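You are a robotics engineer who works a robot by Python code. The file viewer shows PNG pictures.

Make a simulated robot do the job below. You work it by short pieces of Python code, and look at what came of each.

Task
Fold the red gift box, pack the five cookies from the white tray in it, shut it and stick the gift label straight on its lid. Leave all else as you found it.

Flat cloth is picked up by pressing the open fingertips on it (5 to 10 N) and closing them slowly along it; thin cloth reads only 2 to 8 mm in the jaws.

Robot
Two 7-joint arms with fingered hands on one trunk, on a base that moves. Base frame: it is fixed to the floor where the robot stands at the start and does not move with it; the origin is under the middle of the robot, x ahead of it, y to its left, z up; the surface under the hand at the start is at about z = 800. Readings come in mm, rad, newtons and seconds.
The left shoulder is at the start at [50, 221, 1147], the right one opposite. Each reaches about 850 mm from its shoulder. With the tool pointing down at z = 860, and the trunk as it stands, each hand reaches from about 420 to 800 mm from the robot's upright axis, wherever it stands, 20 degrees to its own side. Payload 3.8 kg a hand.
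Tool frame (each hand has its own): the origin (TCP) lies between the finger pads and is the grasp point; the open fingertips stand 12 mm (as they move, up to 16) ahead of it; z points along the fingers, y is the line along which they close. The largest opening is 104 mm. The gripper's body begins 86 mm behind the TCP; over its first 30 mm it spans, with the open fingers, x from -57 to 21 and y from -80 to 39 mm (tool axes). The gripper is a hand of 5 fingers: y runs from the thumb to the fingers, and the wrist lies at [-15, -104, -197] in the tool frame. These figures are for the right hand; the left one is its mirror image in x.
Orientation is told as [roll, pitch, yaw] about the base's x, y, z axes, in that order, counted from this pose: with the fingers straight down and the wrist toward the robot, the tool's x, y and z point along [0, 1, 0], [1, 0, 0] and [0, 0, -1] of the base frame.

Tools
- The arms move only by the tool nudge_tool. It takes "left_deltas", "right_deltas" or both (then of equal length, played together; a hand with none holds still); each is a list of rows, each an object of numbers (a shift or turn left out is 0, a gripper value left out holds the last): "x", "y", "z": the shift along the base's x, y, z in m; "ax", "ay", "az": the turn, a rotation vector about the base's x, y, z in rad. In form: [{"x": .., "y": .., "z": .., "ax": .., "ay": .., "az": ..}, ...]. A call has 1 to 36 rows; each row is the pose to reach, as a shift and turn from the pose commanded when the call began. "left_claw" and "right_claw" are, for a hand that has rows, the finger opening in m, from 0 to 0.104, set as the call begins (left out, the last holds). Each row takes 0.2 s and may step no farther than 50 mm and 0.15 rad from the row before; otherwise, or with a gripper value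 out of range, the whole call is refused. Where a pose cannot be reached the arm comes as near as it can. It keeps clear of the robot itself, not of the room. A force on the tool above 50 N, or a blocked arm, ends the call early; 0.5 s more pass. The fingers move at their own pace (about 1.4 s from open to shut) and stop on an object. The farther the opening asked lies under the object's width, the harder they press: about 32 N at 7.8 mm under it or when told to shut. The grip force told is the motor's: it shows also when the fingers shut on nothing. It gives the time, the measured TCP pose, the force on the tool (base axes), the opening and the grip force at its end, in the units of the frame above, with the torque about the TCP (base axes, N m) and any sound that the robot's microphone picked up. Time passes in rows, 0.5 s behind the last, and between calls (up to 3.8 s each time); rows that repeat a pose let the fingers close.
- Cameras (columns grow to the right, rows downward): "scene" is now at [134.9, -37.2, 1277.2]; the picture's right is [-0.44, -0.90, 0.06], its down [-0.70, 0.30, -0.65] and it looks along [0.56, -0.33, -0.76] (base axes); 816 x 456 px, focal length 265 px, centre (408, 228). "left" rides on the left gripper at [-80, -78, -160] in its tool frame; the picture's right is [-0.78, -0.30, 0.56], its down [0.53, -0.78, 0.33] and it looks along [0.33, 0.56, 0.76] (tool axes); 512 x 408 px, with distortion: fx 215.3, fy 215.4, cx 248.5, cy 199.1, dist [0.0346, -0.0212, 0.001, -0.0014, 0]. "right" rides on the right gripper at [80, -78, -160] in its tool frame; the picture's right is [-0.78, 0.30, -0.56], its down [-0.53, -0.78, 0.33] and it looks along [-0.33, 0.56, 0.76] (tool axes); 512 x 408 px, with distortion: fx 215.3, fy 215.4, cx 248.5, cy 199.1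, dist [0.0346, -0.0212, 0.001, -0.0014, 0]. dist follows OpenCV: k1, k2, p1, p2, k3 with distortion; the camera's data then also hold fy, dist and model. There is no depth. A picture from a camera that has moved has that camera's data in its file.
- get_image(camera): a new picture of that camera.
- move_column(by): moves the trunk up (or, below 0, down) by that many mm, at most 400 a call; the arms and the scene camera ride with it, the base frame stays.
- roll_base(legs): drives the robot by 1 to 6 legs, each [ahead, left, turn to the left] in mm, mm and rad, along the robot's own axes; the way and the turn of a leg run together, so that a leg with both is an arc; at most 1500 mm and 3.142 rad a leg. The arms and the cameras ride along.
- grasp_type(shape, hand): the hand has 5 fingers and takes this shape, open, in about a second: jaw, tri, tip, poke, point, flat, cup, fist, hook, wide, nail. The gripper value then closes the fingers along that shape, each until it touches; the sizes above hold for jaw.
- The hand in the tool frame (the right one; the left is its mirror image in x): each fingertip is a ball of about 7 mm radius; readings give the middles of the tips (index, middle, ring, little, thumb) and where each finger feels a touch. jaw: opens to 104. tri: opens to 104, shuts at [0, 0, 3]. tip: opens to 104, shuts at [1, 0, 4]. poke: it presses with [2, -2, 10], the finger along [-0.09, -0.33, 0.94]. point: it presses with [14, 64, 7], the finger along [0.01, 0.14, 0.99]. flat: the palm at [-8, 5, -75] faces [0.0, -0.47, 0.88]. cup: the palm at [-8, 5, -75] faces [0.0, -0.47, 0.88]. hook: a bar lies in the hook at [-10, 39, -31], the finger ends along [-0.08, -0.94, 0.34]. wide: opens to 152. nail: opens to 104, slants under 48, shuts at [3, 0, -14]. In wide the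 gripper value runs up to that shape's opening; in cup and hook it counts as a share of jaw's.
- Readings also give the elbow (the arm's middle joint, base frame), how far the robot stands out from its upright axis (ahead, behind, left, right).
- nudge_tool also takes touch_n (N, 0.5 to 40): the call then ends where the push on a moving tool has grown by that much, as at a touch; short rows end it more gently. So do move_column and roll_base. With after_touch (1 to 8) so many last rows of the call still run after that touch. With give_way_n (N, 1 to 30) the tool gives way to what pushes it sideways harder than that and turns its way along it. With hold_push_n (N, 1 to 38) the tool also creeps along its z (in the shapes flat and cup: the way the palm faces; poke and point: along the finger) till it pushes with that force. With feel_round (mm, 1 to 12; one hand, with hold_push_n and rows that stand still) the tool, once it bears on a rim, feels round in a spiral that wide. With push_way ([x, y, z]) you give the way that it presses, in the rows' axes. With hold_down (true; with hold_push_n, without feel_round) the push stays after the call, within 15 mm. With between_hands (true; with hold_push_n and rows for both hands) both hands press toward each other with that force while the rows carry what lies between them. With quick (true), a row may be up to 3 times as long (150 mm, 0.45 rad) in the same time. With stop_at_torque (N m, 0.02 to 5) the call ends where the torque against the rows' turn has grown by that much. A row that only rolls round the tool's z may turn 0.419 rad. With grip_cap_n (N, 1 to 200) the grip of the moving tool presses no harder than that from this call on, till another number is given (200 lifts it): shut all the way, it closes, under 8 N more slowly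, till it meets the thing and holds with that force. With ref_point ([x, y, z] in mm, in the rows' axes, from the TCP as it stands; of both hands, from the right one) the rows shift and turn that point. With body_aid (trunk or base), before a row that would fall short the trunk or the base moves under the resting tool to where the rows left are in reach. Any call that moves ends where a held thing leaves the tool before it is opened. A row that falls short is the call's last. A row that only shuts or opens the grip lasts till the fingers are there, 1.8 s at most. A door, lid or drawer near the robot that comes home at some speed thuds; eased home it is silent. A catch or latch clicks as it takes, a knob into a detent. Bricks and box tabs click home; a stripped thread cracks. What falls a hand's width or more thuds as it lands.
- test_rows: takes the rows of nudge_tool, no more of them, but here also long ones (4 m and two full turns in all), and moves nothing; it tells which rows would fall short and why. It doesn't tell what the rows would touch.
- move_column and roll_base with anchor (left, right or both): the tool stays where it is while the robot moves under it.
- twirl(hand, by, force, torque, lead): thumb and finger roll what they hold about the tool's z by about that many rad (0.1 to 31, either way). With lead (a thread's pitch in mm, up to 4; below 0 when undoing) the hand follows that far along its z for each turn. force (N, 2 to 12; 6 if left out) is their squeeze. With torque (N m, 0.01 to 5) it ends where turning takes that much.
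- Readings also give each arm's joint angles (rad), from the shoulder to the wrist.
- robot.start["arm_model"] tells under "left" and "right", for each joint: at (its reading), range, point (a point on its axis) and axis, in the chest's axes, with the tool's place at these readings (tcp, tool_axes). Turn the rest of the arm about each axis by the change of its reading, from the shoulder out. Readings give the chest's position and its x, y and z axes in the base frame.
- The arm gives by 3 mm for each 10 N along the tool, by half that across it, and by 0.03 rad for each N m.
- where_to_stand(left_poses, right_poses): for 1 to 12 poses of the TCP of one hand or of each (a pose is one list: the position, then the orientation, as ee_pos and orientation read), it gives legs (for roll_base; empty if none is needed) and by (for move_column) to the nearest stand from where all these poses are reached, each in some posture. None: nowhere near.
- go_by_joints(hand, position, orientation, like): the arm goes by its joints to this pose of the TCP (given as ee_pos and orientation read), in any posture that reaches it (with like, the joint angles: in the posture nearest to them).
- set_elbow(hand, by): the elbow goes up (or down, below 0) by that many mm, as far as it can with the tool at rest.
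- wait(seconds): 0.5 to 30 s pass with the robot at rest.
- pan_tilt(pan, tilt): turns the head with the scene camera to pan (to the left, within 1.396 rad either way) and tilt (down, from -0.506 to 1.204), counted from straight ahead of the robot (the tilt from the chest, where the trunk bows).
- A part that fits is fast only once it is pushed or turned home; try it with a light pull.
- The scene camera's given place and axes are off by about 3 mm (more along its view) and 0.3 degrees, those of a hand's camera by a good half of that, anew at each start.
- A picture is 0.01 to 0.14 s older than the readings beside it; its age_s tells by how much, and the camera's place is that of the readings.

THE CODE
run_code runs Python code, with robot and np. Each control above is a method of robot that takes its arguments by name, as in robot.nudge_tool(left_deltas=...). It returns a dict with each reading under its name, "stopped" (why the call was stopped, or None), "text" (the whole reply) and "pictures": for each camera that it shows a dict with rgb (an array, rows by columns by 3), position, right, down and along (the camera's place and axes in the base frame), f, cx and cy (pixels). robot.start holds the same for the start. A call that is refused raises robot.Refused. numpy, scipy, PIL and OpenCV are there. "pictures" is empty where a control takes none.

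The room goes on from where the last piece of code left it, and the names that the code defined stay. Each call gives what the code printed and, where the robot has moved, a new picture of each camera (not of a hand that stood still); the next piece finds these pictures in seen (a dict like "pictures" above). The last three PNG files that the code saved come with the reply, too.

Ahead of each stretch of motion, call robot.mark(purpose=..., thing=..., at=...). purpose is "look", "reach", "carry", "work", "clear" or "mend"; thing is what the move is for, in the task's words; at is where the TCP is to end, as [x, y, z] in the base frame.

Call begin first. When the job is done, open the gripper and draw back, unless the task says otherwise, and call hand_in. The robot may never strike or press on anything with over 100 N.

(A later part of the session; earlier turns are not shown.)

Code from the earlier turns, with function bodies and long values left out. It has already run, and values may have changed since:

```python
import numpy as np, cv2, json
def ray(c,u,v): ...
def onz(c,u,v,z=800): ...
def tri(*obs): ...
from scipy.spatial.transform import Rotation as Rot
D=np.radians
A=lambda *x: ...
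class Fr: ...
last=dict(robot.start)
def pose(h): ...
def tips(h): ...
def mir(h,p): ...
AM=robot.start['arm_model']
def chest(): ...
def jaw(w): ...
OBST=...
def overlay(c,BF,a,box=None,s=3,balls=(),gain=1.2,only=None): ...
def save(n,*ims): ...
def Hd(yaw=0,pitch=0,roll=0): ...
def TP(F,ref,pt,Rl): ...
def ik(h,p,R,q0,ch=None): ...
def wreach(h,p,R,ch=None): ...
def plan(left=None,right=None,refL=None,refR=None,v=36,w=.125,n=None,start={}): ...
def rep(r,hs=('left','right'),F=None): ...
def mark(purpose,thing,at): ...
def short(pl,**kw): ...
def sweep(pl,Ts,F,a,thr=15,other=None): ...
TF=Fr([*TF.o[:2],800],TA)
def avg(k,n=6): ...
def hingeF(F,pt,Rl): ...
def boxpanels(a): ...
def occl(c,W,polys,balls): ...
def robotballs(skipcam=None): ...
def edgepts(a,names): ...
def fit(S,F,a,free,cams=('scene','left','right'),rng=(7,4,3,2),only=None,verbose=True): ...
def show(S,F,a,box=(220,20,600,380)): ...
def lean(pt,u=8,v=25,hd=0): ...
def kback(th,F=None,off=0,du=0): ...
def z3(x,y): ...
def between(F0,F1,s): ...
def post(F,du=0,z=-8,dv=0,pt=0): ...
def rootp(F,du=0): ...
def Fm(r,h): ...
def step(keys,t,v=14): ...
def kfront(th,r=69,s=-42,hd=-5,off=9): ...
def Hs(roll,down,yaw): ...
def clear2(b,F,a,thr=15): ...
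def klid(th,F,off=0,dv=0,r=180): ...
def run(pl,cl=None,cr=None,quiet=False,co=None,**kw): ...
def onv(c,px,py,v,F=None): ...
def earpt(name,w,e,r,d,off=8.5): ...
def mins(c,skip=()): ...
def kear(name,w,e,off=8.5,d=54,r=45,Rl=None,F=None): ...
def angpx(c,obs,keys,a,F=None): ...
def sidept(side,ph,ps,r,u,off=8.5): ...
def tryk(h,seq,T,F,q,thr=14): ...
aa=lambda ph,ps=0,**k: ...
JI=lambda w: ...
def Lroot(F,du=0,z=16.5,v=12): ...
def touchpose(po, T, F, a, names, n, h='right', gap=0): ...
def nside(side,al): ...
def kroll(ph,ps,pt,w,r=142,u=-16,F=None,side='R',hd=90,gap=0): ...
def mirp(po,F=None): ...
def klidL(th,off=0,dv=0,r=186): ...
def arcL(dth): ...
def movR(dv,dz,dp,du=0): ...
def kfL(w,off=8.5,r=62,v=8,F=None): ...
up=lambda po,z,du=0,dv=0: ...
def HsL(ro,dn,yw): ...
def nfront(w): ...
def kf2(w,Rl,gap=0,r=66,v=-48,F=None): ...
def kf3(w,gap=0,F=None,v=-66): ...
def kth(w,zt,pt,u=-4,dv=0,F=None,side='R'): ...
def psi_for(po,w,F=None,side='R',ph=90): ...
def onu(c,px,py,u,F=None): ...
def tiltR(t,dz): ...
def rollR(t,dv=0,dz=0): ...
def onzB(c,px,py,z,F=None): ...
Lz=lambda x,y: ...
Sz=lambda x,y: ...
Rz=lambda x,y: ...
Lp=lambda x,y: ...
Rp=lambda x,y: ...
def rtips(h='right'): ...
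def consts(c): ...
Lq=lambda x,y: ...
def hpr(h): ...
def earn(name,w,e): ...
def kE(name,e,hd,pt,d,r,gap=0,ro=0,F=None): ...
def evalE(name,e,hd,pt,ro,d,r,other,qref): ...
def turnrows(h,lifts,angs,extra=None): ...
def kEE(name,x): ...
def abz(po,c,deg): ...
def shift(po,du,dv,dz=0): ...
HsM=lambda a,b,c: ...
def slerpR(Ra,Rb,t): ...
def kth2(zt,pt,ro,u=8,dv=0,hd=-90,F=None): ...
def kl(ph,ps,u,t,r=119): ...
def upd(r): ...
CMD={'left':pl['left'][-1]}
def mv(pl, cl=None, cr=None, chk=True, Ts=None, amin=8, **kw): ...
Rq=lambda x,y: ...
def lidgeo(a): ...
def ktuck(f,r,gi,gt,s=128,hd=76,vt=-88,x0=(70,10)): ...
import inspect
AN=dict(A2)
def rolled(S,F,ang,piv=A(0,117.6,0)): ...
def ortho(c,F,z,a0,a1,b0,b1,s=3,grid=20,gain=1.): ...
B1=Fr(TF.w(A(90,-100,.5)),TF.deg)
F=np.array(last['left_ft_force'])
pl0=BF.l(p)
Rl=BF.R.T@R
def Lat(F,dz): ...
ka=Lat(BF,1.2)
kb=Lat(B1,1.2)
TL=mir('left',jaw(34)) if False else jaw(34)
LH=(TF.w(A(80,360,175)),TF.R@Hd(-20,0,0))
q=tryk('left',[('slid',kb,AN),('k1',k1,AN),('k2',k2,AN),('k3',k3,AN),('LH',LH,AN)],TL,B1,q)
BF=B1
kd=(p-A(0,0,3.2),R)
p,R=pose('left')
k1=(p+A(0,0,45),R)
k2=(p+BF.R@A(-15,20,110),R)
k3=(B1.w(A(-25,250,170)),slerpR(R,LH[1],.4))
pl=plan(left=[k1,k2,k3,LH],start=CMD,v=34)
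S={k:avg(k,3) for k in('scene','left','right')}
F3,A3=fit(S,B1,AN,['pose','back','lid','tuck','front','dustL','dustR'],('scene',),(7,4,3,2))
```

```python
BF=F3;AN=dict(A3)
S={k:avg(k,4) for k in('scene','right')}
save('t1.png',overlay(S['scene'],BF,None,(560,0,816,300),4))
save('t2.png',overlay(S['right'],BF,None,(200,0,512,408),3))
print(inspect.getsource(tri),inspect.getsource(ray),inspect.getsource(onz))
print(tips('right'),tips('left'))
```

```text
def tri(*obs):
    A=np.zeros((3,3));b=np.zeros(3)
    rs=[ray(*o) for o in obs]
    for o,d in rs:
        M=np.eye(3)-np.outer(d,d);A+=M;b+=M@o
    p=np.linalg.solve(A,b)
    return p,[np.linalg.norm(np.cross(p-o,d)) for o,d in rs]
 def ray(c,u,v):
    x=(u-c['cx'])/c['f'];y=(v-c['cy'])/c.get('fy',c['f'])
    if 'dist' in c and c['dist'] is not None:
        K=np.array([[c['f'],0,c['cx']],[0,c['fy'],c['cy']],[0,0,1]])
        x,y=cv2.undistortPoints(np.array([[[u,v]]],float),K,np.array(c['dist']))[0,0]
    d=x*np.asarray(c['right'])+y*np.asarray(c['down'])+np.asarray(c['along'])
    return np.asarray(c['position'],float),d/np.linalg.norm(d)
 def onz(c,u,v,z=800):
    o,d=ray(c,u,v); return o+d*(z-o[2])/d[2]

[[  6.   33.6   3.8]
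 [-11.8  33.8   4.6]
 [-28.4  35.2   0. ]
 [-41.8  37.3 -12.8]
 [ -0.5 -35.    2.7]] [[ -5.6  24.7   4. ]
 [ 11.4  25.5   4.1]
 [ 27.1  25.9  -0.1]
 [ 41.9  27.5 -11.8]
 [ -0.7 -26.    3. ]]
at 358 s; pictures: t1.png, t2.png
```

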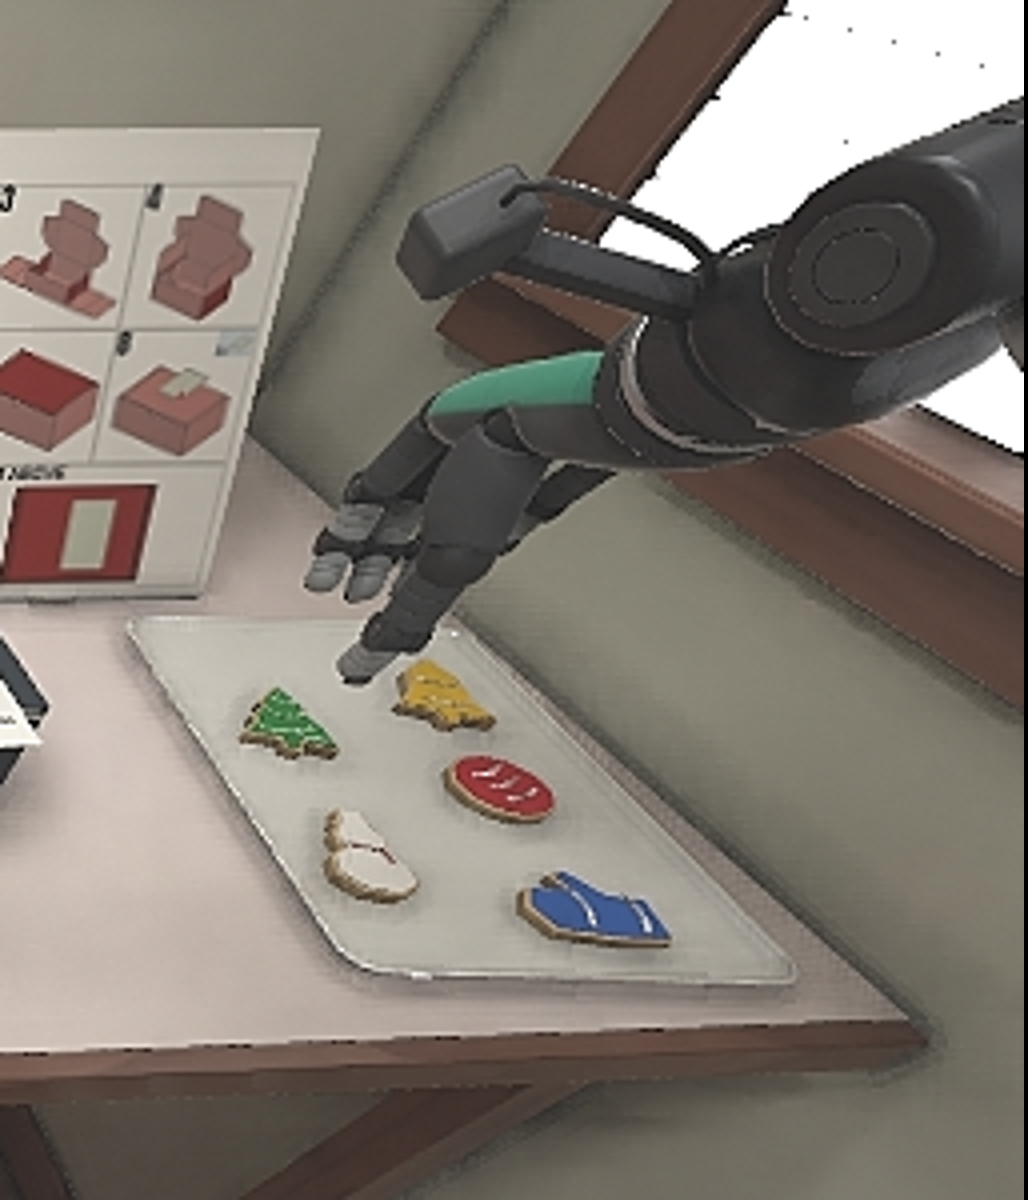

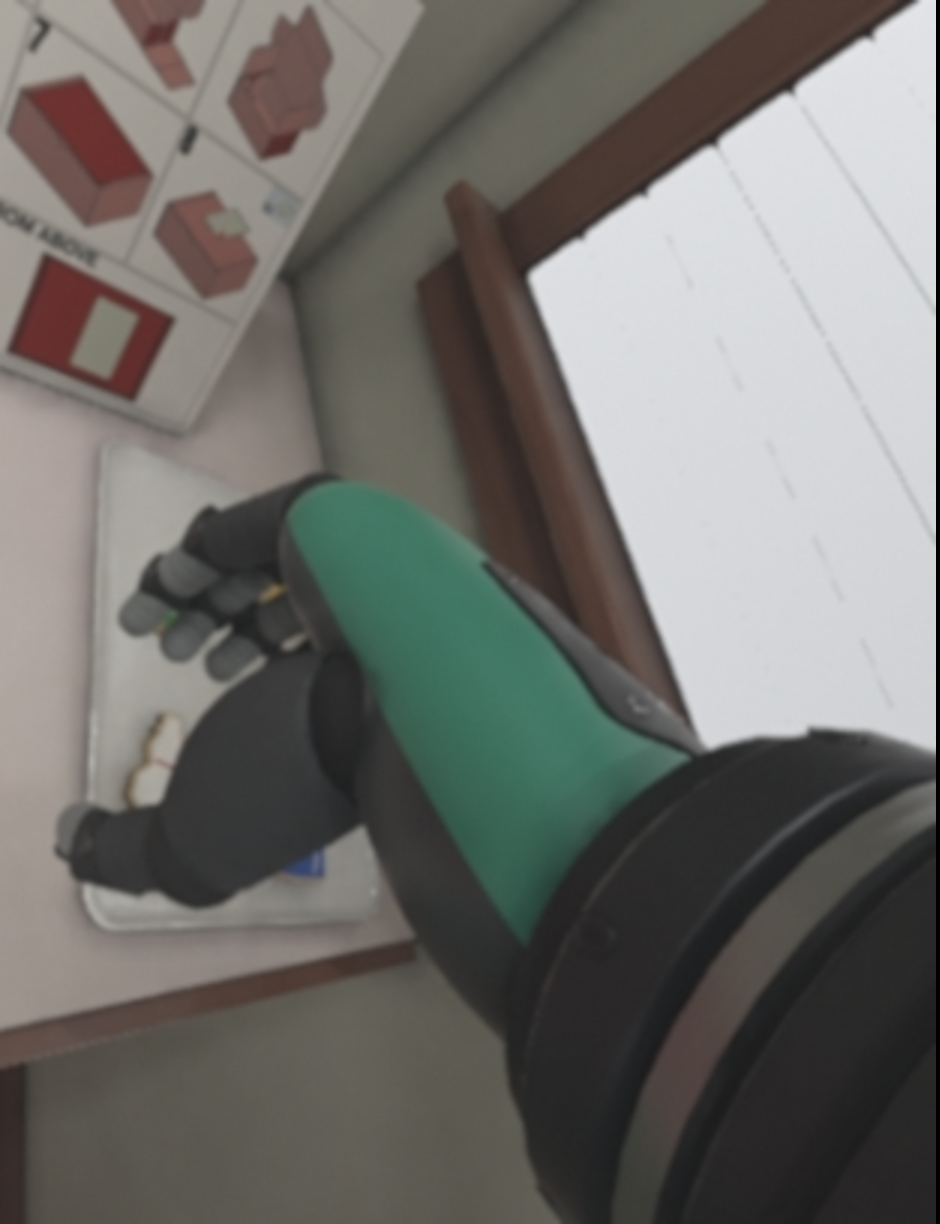

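```python
for n,s_,r_ in [('sill tip',(666.5,58.0),(351.5,63.0)),('apron',(668.8,81.6),(339,94.7))]:
    p,e=tri((S['scene'],*s_),(S['right'],*r_));print(n,TF.l(p).round(),np.round(e,1))
def onb(c,u,v,b):
    o,d=ray(c,u,v);o=TF.l(o);d=d@TF.R;return o+d*(b-o[1])/d[1]
for b in(-760,-780,-800):
    print(b,[onb(S['scene'],*x,b).round() for x in[(666.5,58),(815,134),(815,144)]],[onb(S['right'],*x,b).round() for x in[(351.5,63),(410,220),(396,207)]])
for x in [(675,153),(793,258)]: print(TF.l(onz(S['scene'],*x)).round())
for x in [(297,93),(307,153),(338,316)]: print(TF.l(onz(S['right'],*x)).round())
```

```text
sill tip [ 613. -839.  184.] [0.2 0.2]
apron [ 370. -652.  214.] [0.5 0.5]
-760 [array([ 531., -760.,  211.]), array([ 126., -760.,  218.]), array([ 112., -760.,  206.])] [array([ 528., -760.,  211.]), array([ 154., -760.,  218.]), array([ 181., -760.,  204.])]
-780 [array([ 552., -780.,  204.]), array([ 136., -780.,  211.]), array([ 122., -780.,  199.])] [array([ 549., -780.,  204.]), array([ 158., -780.,  211.]), array([ 186., -780.,  197.])]
-800 [array([ 573., -800.,  197.]), array([ 147., -800.,  205.]), array([ 132., -800.,  192.])] [array([ 571., -800.,  197.]), array([ 162., -800.,  205.]), array([ 191., -800.,  190.])]
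[ 377. -848.    0.]
[  -8. -841.    0.]
[ 676. -833.    0.]
[ 431. -825.    0.]
[  -6. -821.    0.]
at 358 s; pictures: none, as the robot has not moved
```

```python
print('elbow',TF.l(np.array(last['right_elbow'])).round(),TF.l(np.array(last['left_elbow'])).round(),last['stands out'],last['robot x, y, heading'],np.array(AM['right']['range']).round(2).tolist())
print(onb(S['scene'],668.8,81.6,-810).round(),onb(S['scene'],668.8,81.6,-830).round())
cp0,cR0=chest()
PK={'tree':((246,-622,9),-22),'bell':((272,-750,9),-21),'round':((180,-727,9),-10),'snow':((126,-601,9),-15),'mitten':((76,-690,9),-7)}
for da,db in[(90,-220),(110,-180),(130,-150)]:
    ch=(cp0+TF.R@A(da,db,0),cR0);print(da,db);q=np.array(last['right_joint angles'])
    seq=[(k,(TF.w(A(*p)),TF.R@Hd(h,0,0))) for k,(p,h) in PK.items()]+[('put%d'%v,(BF.w(A(0,v,z)),BF.R@Hd(0,0,0))) for v,z in((-50,12),(70,12),(70,120),(-50,120))]
    for k,po in seq:
        q1,e1,e2,pts=ik('right',*po,q,ch);rg=np.array(AM['right']['range'])
        print('  ',k,q1.round(1),round(e1),'mg',np.minimum(q1-rg[:,0],rg[:,1]-q1).min().round(2),'wr',round(wreach('right',*po,ch)),'elb',TF.l(pts[3]).round(-1))
```

```text
elbow [-297. -474.  278.] [-261.  425.  159.] [592.0, 364.0, 475.0, 563.0] [-76.0, 42.6, -0.3] [[-1.15, 2.97], [-0.4, 2.57], [-2.57, 2.57], [0.03, 2.51], [-2.86, 2.86], [-2.01, 2.01], [-3.0, 3.0]]
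[ 523. -810.  150.] [ 543. -830.  142.]
90 -220
   tree [ 0.6  0.9 -0.4  1.5  0.6 -1.1  0.7] 0 mg 0.89 wr 485 elb [-180. -650.  200.]
   bell [ 0.8  0.9 -0.4  1.1  0.8 -1.   0.2] 0 mg 1.02 wr 566 elb [-150. -640.  220.]
   round [ 0.2  1.3 -0.2  1.5  1.1 -0.8  0.2] 0 mg 1.0 wr 492 elb [-250. -700.  260.]
   snow [-0.2  1.4 -0.   2.   0.7 -0.9  1. ] 0 mg 0.48 wr 378 elb [-270. -710.  300.]
   mitten [-0.5  0.9  0.6  1.9  1.  -1.   0.1] 0 mg 0.57 wr 400 elb [-360. -660.  210.]
   put-50 [ 0.8  0.3 -1.2  2.   0.1 -1.7  1.2] 0 mg 0.29 wr 398 elb [-110. -470.  130.]
   put70 [ 0.9 -0.1 -1.3  1.5  0.1 -1.7  1.3] 0 mg 0.29 wr 485 elb [ -80. -360.  150.]
   put70 [ 1.1 -0.1 -1.3  1.7  0.3 -1.9  1.4] 0 mg 0.12 wr 465 elb [ -40. -350.  210.]
   put-50 [ 1.   0.2 -1.1  2.1  0.3 -1.9  1.3] 0 mg 0.07 wr 372 elb [ -50. -460.  180.]
110 -180
   tree [ 0.5  1.  -0.4  1.6  0.7 -1.   0.7] 0 mg 0.96 wr 484 elb [-180. -630.  220.]
   bell [ 0.7  1.  -0.4  1.   0.9 -0.9  0.1] 0 mg 0.96 wr 574 elb [-140. -610.  220.]
   round [ 0.   1.3 -0.1  1.5  1.3 -0.7  0.1] 0 mg 1.06 wr 504 elb [-240. -660.  280.]
   snow [-0.4  1.1  0.3  2.   0.7 -1.   0.7] 0 mg 0.5 wr 382 elb [-300. -650.  240.]
   mitten [-0.5  0.9  0.7  1.9  1.  -1.  -0.1] 0 mg 0.64 wr 417 elb [-350. -610.  200.]
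   put-50 [ 0.7  0.4 -1.1  2.1  0.1 -1.7  1.2] 0 mg 0.29 wr 359 elb [-110. -470.  120.]
   put70 [ 0.8  0.  -1.3  1.8  0.  -1.8  1.3] 0 mg 0.25 wr 443 elb [ -70. -360.  130.]
   put70 [ 1.2  0.  -1.3  1.9  0.4 -1.9  1.5] 0 mg 0.08 wr 421 elb [ -10. -360.  220.]
   put-50 [ 1.   0.4 -1.1  2.2  0.4 -2.   1.3] 0 mg 0.04 wr 331 elb [ -40. -460.  170.]
130 -150
   tree [ 0.4  1.1 -0.3  1.6  0.8 -1.   0.6] 0 mg 0.95 wr 482 elb [-180. -610.  230.]
   bell [ 0.7  1.  -0.3  1.   1.  -0.9  0. ] 0 mg 0.93 wr 578 elb [-130. -590.  230.]
   round [-0.1  1.3  0.1  1.4  1.4 -0.7 -0. ] 0 mg 1.01 wr 512 elb [-230. -630.  280.]
   snow [-0.5  1.   0.5  2.   0.8 -1.   0.5] 0 mg 0.51 wr 386 elb [-310. -600.  210.]
   mitten [-0.5  0.8  0.8  1.8  1.1 -1.  -0.2] 0 mg 0.65 wr 429 elb [-340. -580.  190.]
   put-50 [ 0.6  0.5 -1.1  2.2  0.  -1.7  1.2] 0 mg 0.28 wr 327 elb [-110. -460.  120.]
   put70 [ 0.8  0.1 -1.3  1.9  0.  -1.8  1.3] 0 mg 0.21 wr 409 elb [ -60. -360.  120.]
   put70 [ 1.2  0.1 -1.4  2.   0.5 -2.   1.5] 0 mg 0.05 wr 385 elb [  20. -360.  220.]
   put-50 [ 1.   0.5 -1.1  2.3  0.4 -2.   1.3] 0 mg 0.04 wr 296 elb [ -30. -460.  180.]
at 358 s; pictures: none, as the robot has not moved
```

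```python
OBST['sill']=(A(-900,-900,135),A(600,-775,225))
S_old=S
mark('reach','cookies on the white tray',pose('right')[0]+TF.R@A(85,-165,0))
r=upd(robot.roll_base(legs=[[85,-165,0]]));rep(r)
mark('look','cookies on the white tray',pose('right')[0])
r=upd(robot.pan_tilt(pan=-0.5,tilt=0.75));rep(r,())
for h in('left','right'): CMD[h]=pose(h);print(h,TF.l(pose(h)[0]).round())
print(last['robot x, y, heading'],last['stands out'])
S={k:avg(k,6) for k in('scene','left','right')}
save('t1.png',overlay(S['scene'],BF,AN,(0,0,816,456),2))
save('t2.png',ortho(S['scene'],TF,10,0,380,-830,-500))
```

```text
stopped: None t 360.1
  left B [ 72.9 294.7 175. ] F [ 0.2  0.3 -0.4] M [0.02 0.02 0.  ] w 34.3 g 0.0 q [ 0.5  0.7  0.2  2.   0.9 -1.7 -0.1]
  right B [ 116.7 -513.7  191.1] F [ 0.2  0.1 -0.2] M [ 0.   -0.04  0.  ] w 53.9 g 0.0 q [ 0.7  1.2 -0.2  1.8  0.9 -1.4  0.7]
  > stops so far: 1
stopped: None t 361.4
  > stops so far: 1
left [164. 193. 175.]
right [ 198. -615.  191.]
[-39.0, -143.1, -0.296] [592.0, 328.0, 475.0, 564.0]
at 361 s; pictures: scene, right, left, t1.png, t2.png
```

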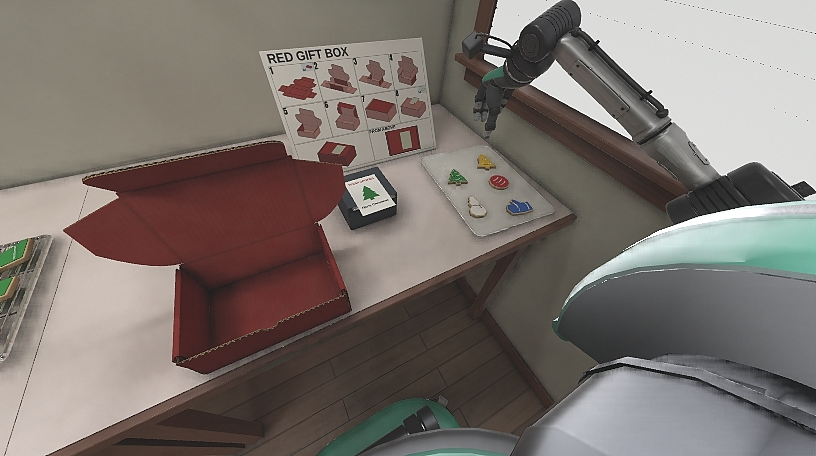

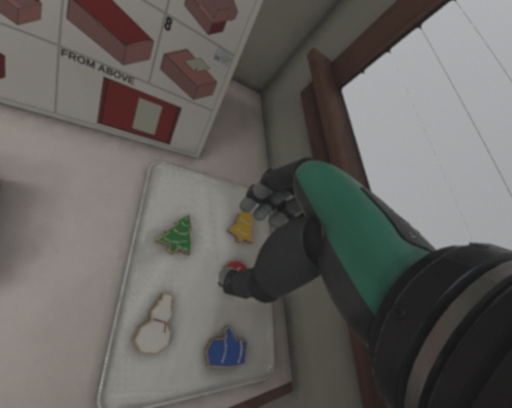

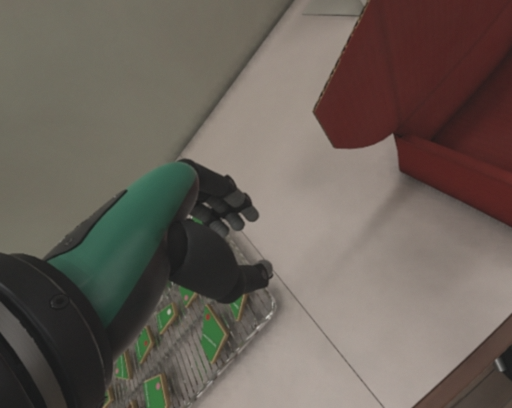

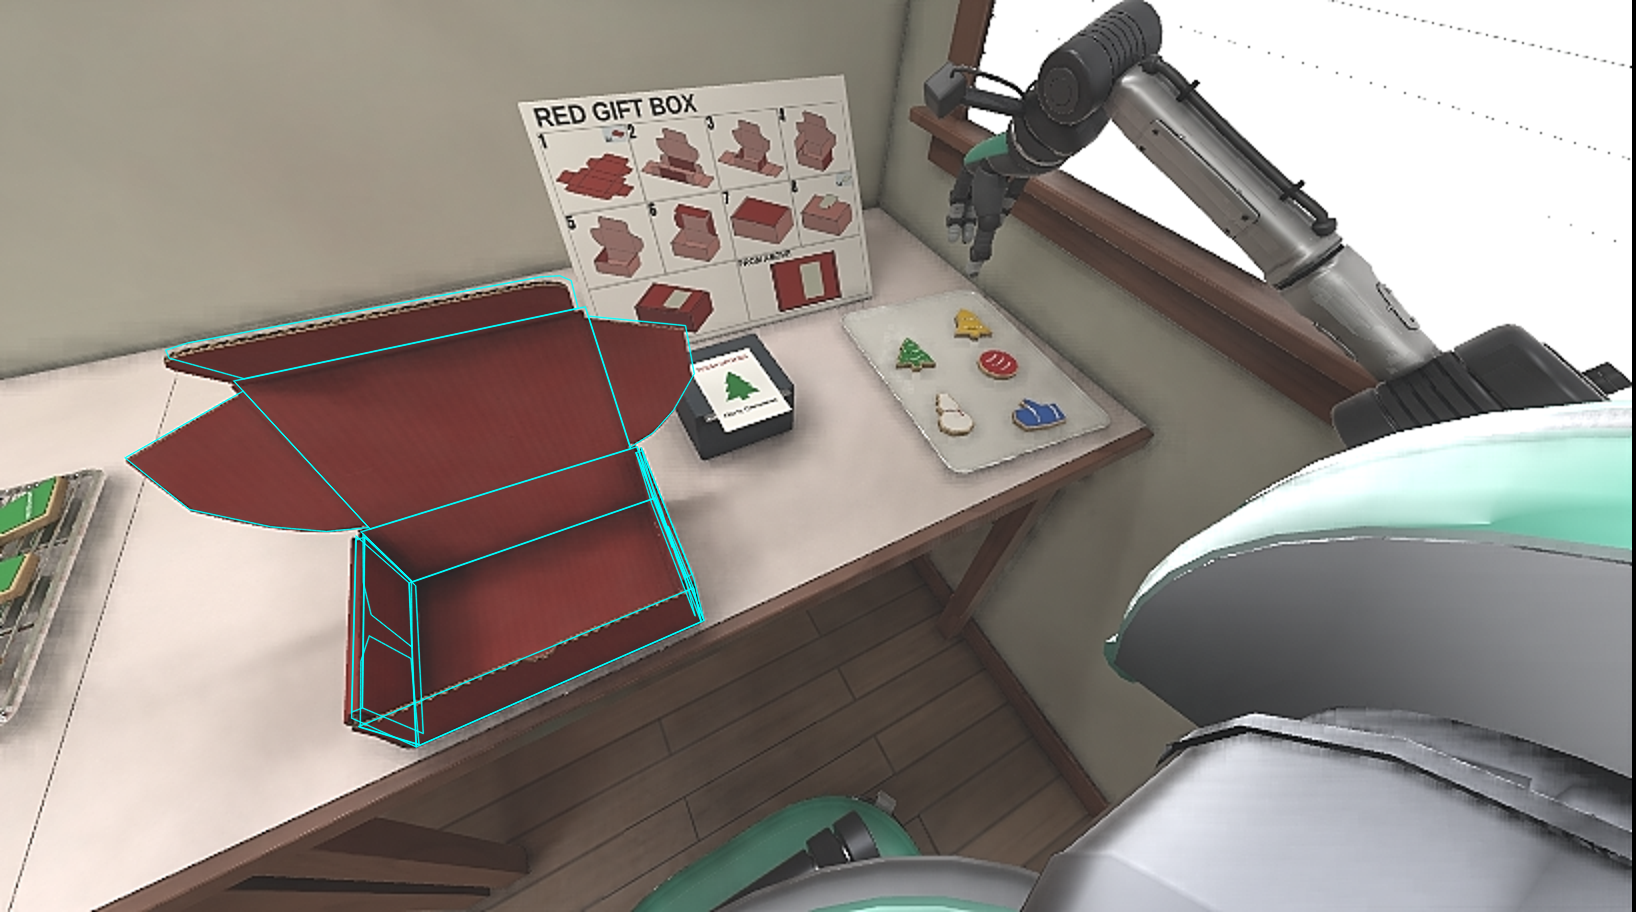

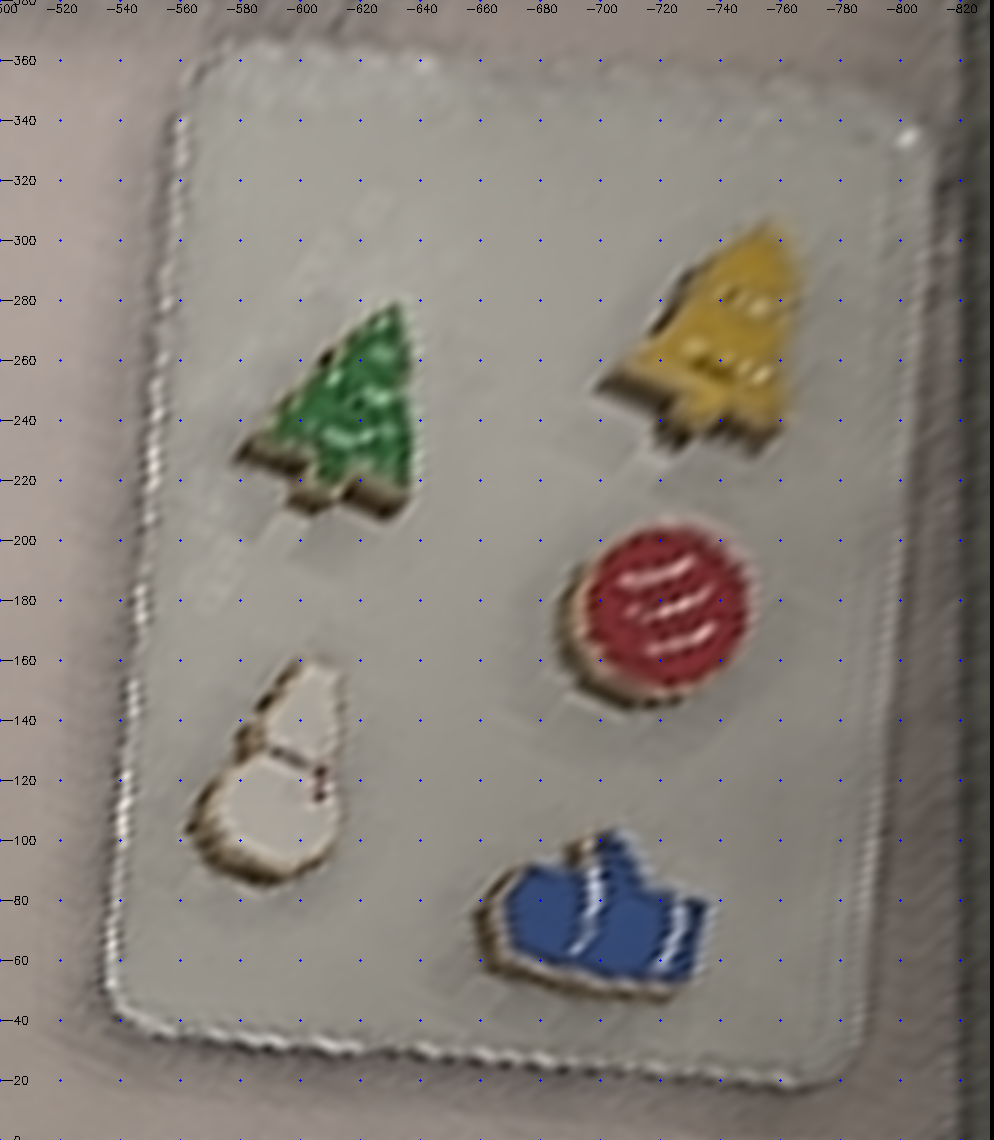

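```python
p,e=tri((S['scene'],455.5,55.0),(S['right'],311,50),(S_old['scene'],666.5,58));print('sill tip',TF.l(p).round(),np.round(e,1))
print(TF.l(np.array(S['right']['position'])).round(),TF.l(np.array(S['scene']['position'])).round())
Rr=avg('right',12);Ss=avg('scene',12)
save('t2.png',ortho(Rr,TF,11,20,340,-800,-530,gain=1.7),ortho(Ss,TF,11,20,340,-800,-530))
```

```text
sill tip [ 545. -774.  208.] [4.8 2.7 2.1]
[ 160. -508.  350.] [-207. -185.  484.]
at 361 s; pictures: t2.png
```

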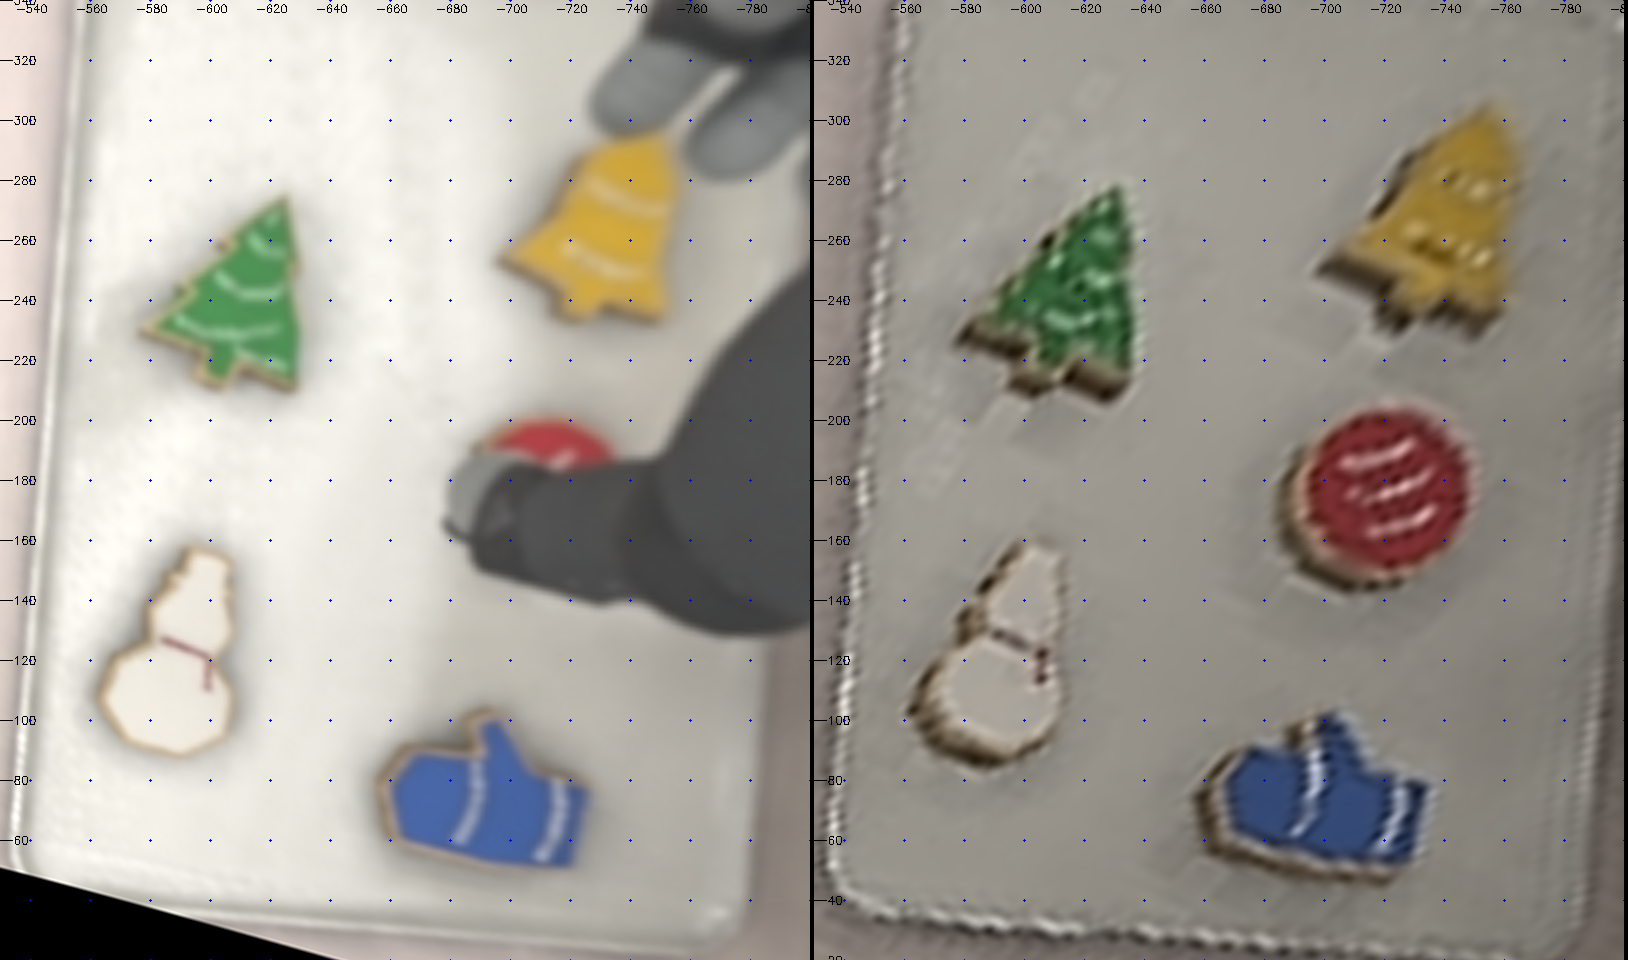

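```python
OBST['sill']=(A(-900,-900,175),A(560,-770,212));OBST['apron']=(A(-900,-900,135),A(540,-800,180))
mark('reach','green tree cookie',TF.w(A(243,-612,14)))
r=upd(robot.grasp_type(shape='tri',hand='right'));rep(r,('right',));print(tips('right'))
Rr=avg('right',4);save('t1.png',overlay(Rr,BF,None,(0,0,512,408),2,gain=1.6))
```

```text
stopped: None t 362.3
  right B [ 117.4 -514.7  190.5] F [-0.9 -0.6  0.2] M [ 0.03  0.01 -0.02] w 97.4 g 0.0 q [ 0.7  1.2 -0.2  1.8  0.9 -1.4  0.7]
  > stops so far: 1
[[  7.4  58.8   2.9]
 [ -8.8  58.2   4.1]
 [-25.4  -8.  -51.8]
 [-35.8  -8.4 -57.4]
 [ -0.4 -58.9   1.9]]
at 362 s; pictures: scene, right, t1.png
```

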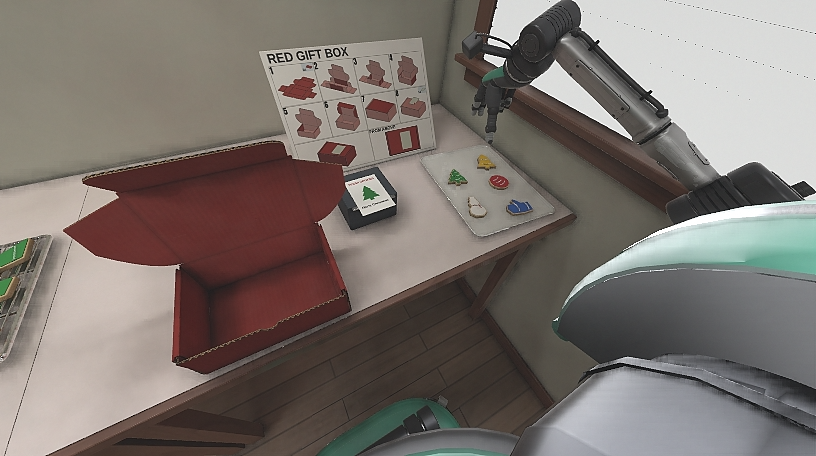

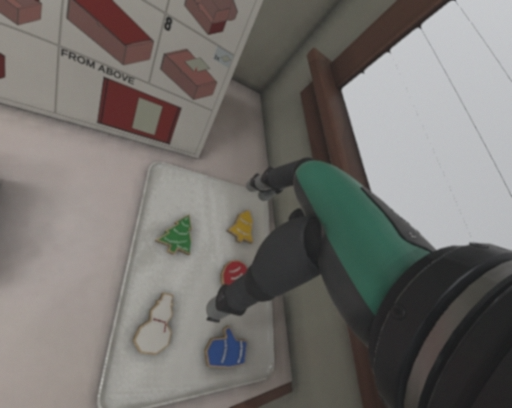

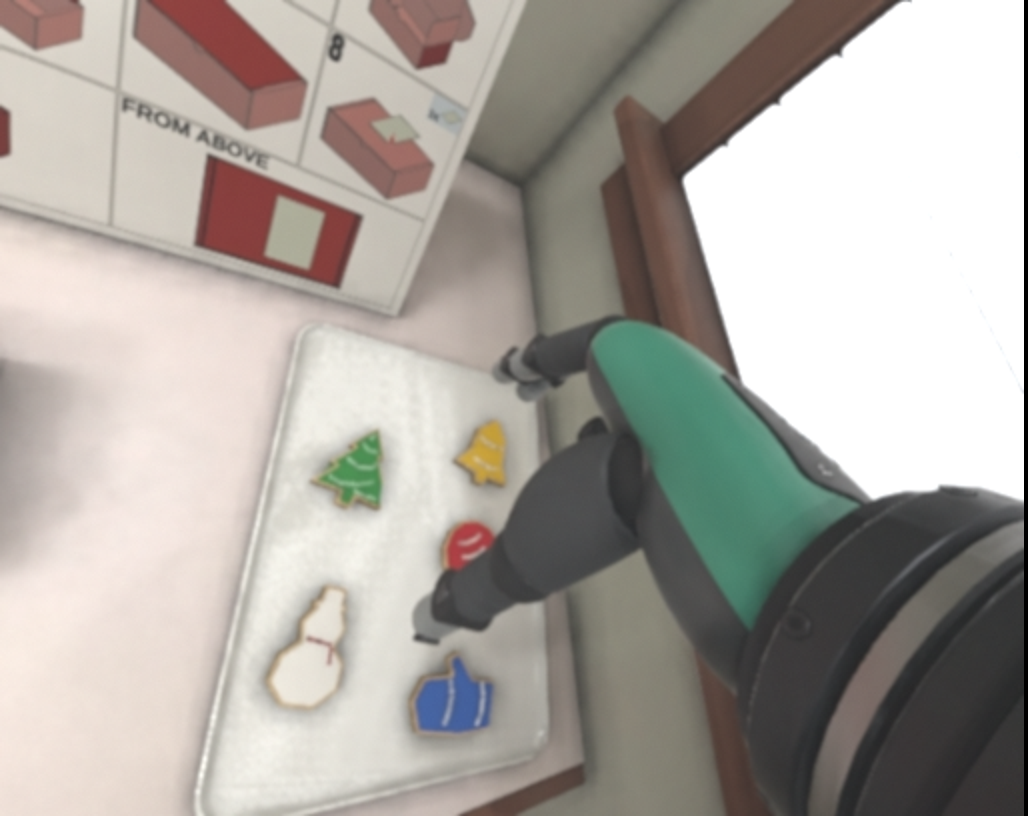

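```python
TRI0=tips('right').copy()
def triw(w):
    T=TRI0.copy();T[0,1]=T[1,1]=w/2+7;T[4,1]=-w/2-7.5;T[0,2]=3.7;T[1,2]=4.4;T[4,2]=2.5;return T
GREF=A(-.6,0,3.3)
def gp(F,a,b,z,hd,roll=-3,pitch=1.2): return TP(F,GREF,A(a,b,z),Hd(hd,pitch,roll))
def ckim(c,a,b,z,r=60,s=6,gain=1.6,F=None,T=None):
    F=F or TF;im=ortho(c,F,z,a-r,a+r,b-r,b+r,s=s,grid=10,gain=gain)
    if T is not None:
        for t in T: cv2.circle(im,(int((b+r-t[1])*s),int((a+r-t[0])*s)),int(7*s),(255,0,255),1)
    return im
def tipsat(po,w,F=None):
    F=F or TF;return [F.l(po[0]+po[1]@t) for t in triw(w)[[0,1,4]]]
CMD['right']=pose('right')
k=gp(TF,240,-612,62,-21)
pl=plan(right=[k],start=CMD,v=32)
print(sweep(pl,{'right':triw(76)},BF,AN,25))
r=mv(pl,cr=76,Ts={'right':triw(76)});print(tips('right'))
Rr=avg('right',8);Ss=avg('scene',8)
T=tipsat(gp(TF,240,-612,12,-21),76)
save('t1.png',ckim(Rr,240,-612,12,T=T),ckim(Ss,240,-612,12,gain=1,T=T))
```

```text
{'hands': (608, 'cam', 'cam', 0)}
stopped: None t 364.6
  right B [ 159.6 -509.2   65.3] F [-0.  -0.2 -0.3] M [-0.02 -0.02  0.04] w 77.7 g 0.0 q [ 0.6  1.  -0.4  1.6  0.7 -1.2  0.6]
  > right joints allow a turn about the tool's z of: [1.92, -1.571]
  > stops so far: 1
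  off right [-0.4  1.4  0.5] 0.3
[[  9.   44.9   3.9]
 [ -8.9  44.7   3.4]
 [-25.   -7.2 -56. ]
 [-34.9  -7.9 -62.3]
 [  0.5 -45.8   3. ]]
at 365 s; pictures: scene, right, t1.png
```

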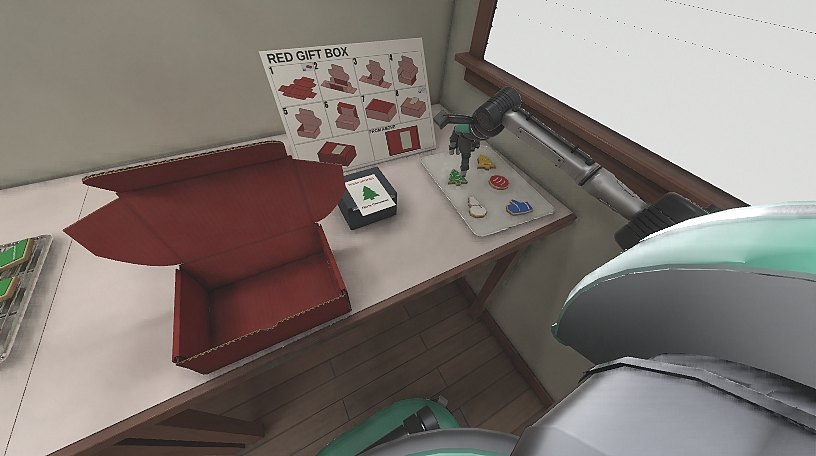

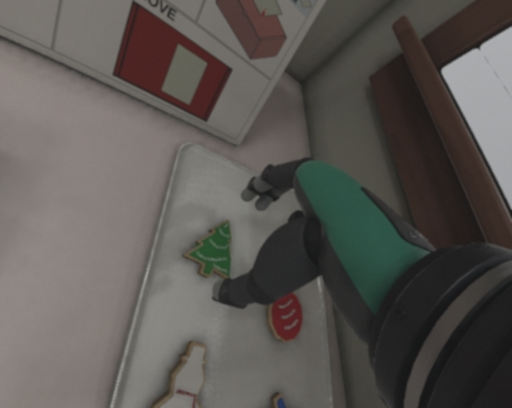

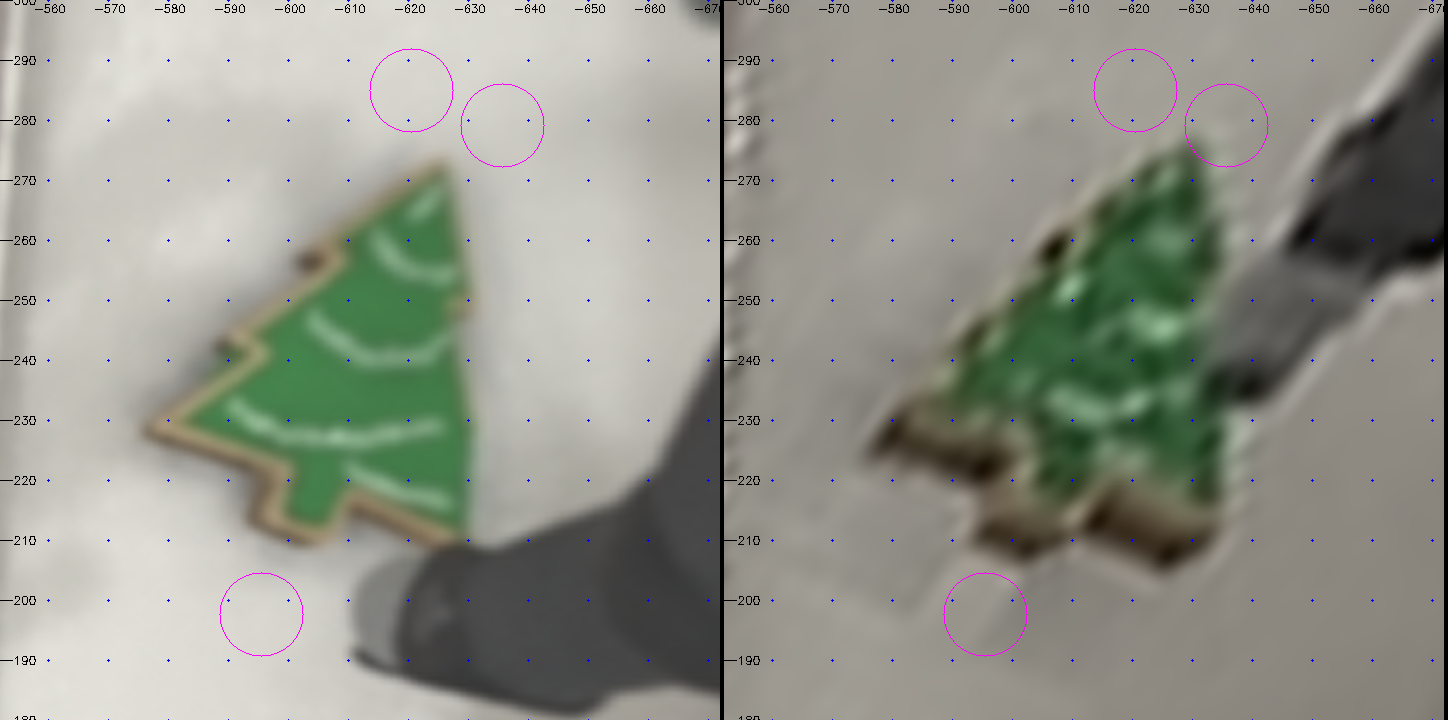

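```python
GREF=A(0,0,3.4)
zs=[50,38,28,22,19,17,15,13.5,12,10.5,9,7.5,6]
pl={'right':[gp(TF,239.5,-612,z,-21,roll=-2,pitch=.8) for z in zs]}
r=mv(pl,chk=False,touch_n=2.5)
def tt(h='right',F=None):
    F=F or TF;p,R=pose(h);print(h,'tips',[F.l(p+R@t).round(1).tolist() for t in tips(h)[[0,1,4]]],'touch',[None if t is None else F.l(p+R@np.array(t)).round(1).tolist() for t in last.get(h+'_touch',[])])
tt();Rr=avg('right',4);save('t1.png',ckim(Rr,240,-612,12,r=70,s=5))
```

```text
stopped: stopped in row 11 (right hand): the force on the tool changed by as much as was asked; the commanded pose now lies on the row's line, as far along as the tool got t 368.2
  right B [ 159.4 -514.    15.1] F [-0.9 -0.3  0.1] M [0.02 0.1  0.01] w 77.3 g 0.1 q [ 0.6  1.  -0.4  1.5  0.7 -1.1  0.6]
  > right_touch: [-, -, -, -, [3.5, -52.3, 11.6]]
  > right joints allow a turn about the tool's z of: [1.92, -1.396]
  > stops so far: 1
  > stopped in row 11 (right hand): the force on the tool changed by as much as was asked; the commanded pose now lies on the row's line, as far along as the tool got
  off right [ 0.1 -2.8  6.2] 0.5
right tips [[284.6, -622.5, 11.7], [278.0, -639.1, 12.9], [196.9, -597.9, 12.3]] touch [None, None, None, None, [191.9, -593.1, 3.5]]
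at 368 s; pictures: scene, right, t1.png
```

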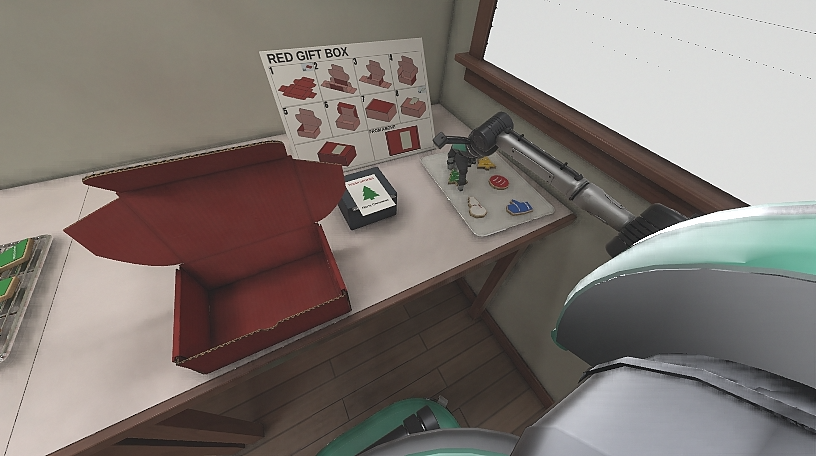

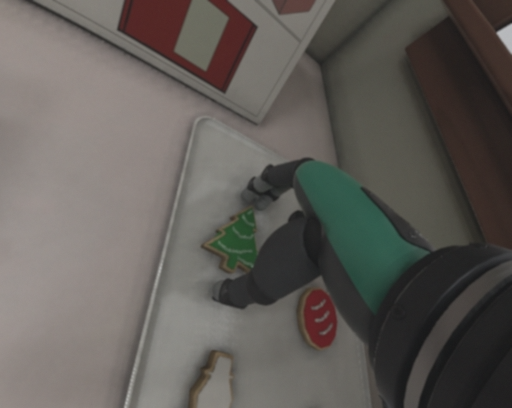

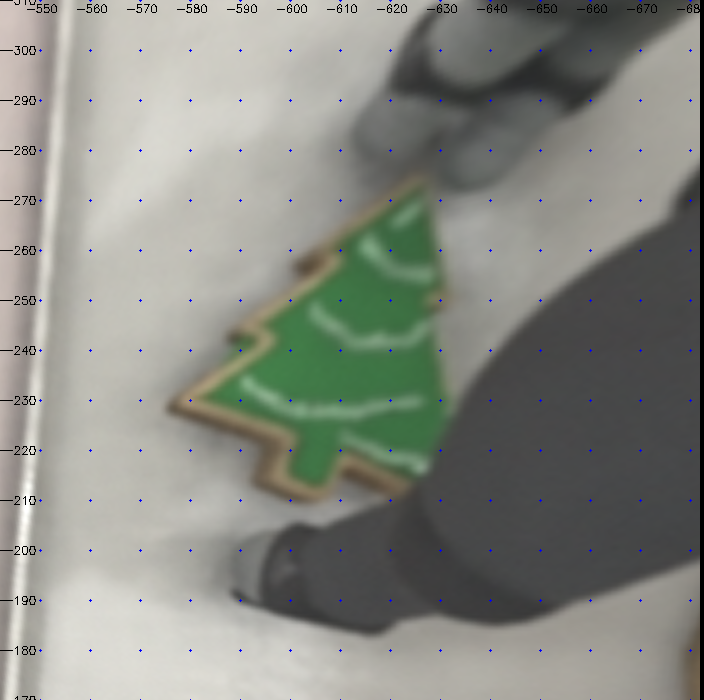

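```python
p,R=pose('right');th=p+R@tips('right')[4]
Rn=R@Rot.from_rotvec(A(1,0,0)*D(.8)).as_matrix()
if (Rn@A(0,1,0))[2]>(R@A(0,1,0))[2]: Rn=R@Rot.from_rotvec(-A(1,0,0)*D(.8)).as_matrix()
k=(th+A(0,0,.3)-Rn@tips('right')[4],Rn)
mark('reach','green tree cookie',k[0])
r=mv({'right':[k]*5},cr=40,chk=False,grip_cap_n=6)
tt();Rr=avg('right',4);save('t1.png',ckim(Rr,240,-612,12,r=70,s=5))
```

```text
stopped: None t 369.7
  right B [ 159.6 -513.8   15.5] F [0.8 0.5 1.7] M [ 0.01 -0.1   0.05] w 55.0 g 5.8 q [ 0.6  1.  -0.4  1.5  0.7 -1.1  0.6]
  > left_mean force: [-0.04, 0.15, 0.11]
  > right_mean force: [0.15, 0.17, 2.16]
  > right_touch: [[8.2, 34.2, 6.7], [-4.6, 29.5, 3.0], -, -, [-0.4, -30.9, 3.6]]
  > right joints allow a turn about the tool's z of: [1.745, -1.396]
  > stops so far: 1
right tips [[275.0, -619.2, 11.1], [267.4, -635.3, 12.9], [204.9, -601.1, 12.8]] touch [[274.6, -619.2, 9.0], [265.7, -629.4, 13.2], None, None, [210.7, -604.0, 12.4]]
at 370 s; pictures: scene, right, t1.png
```

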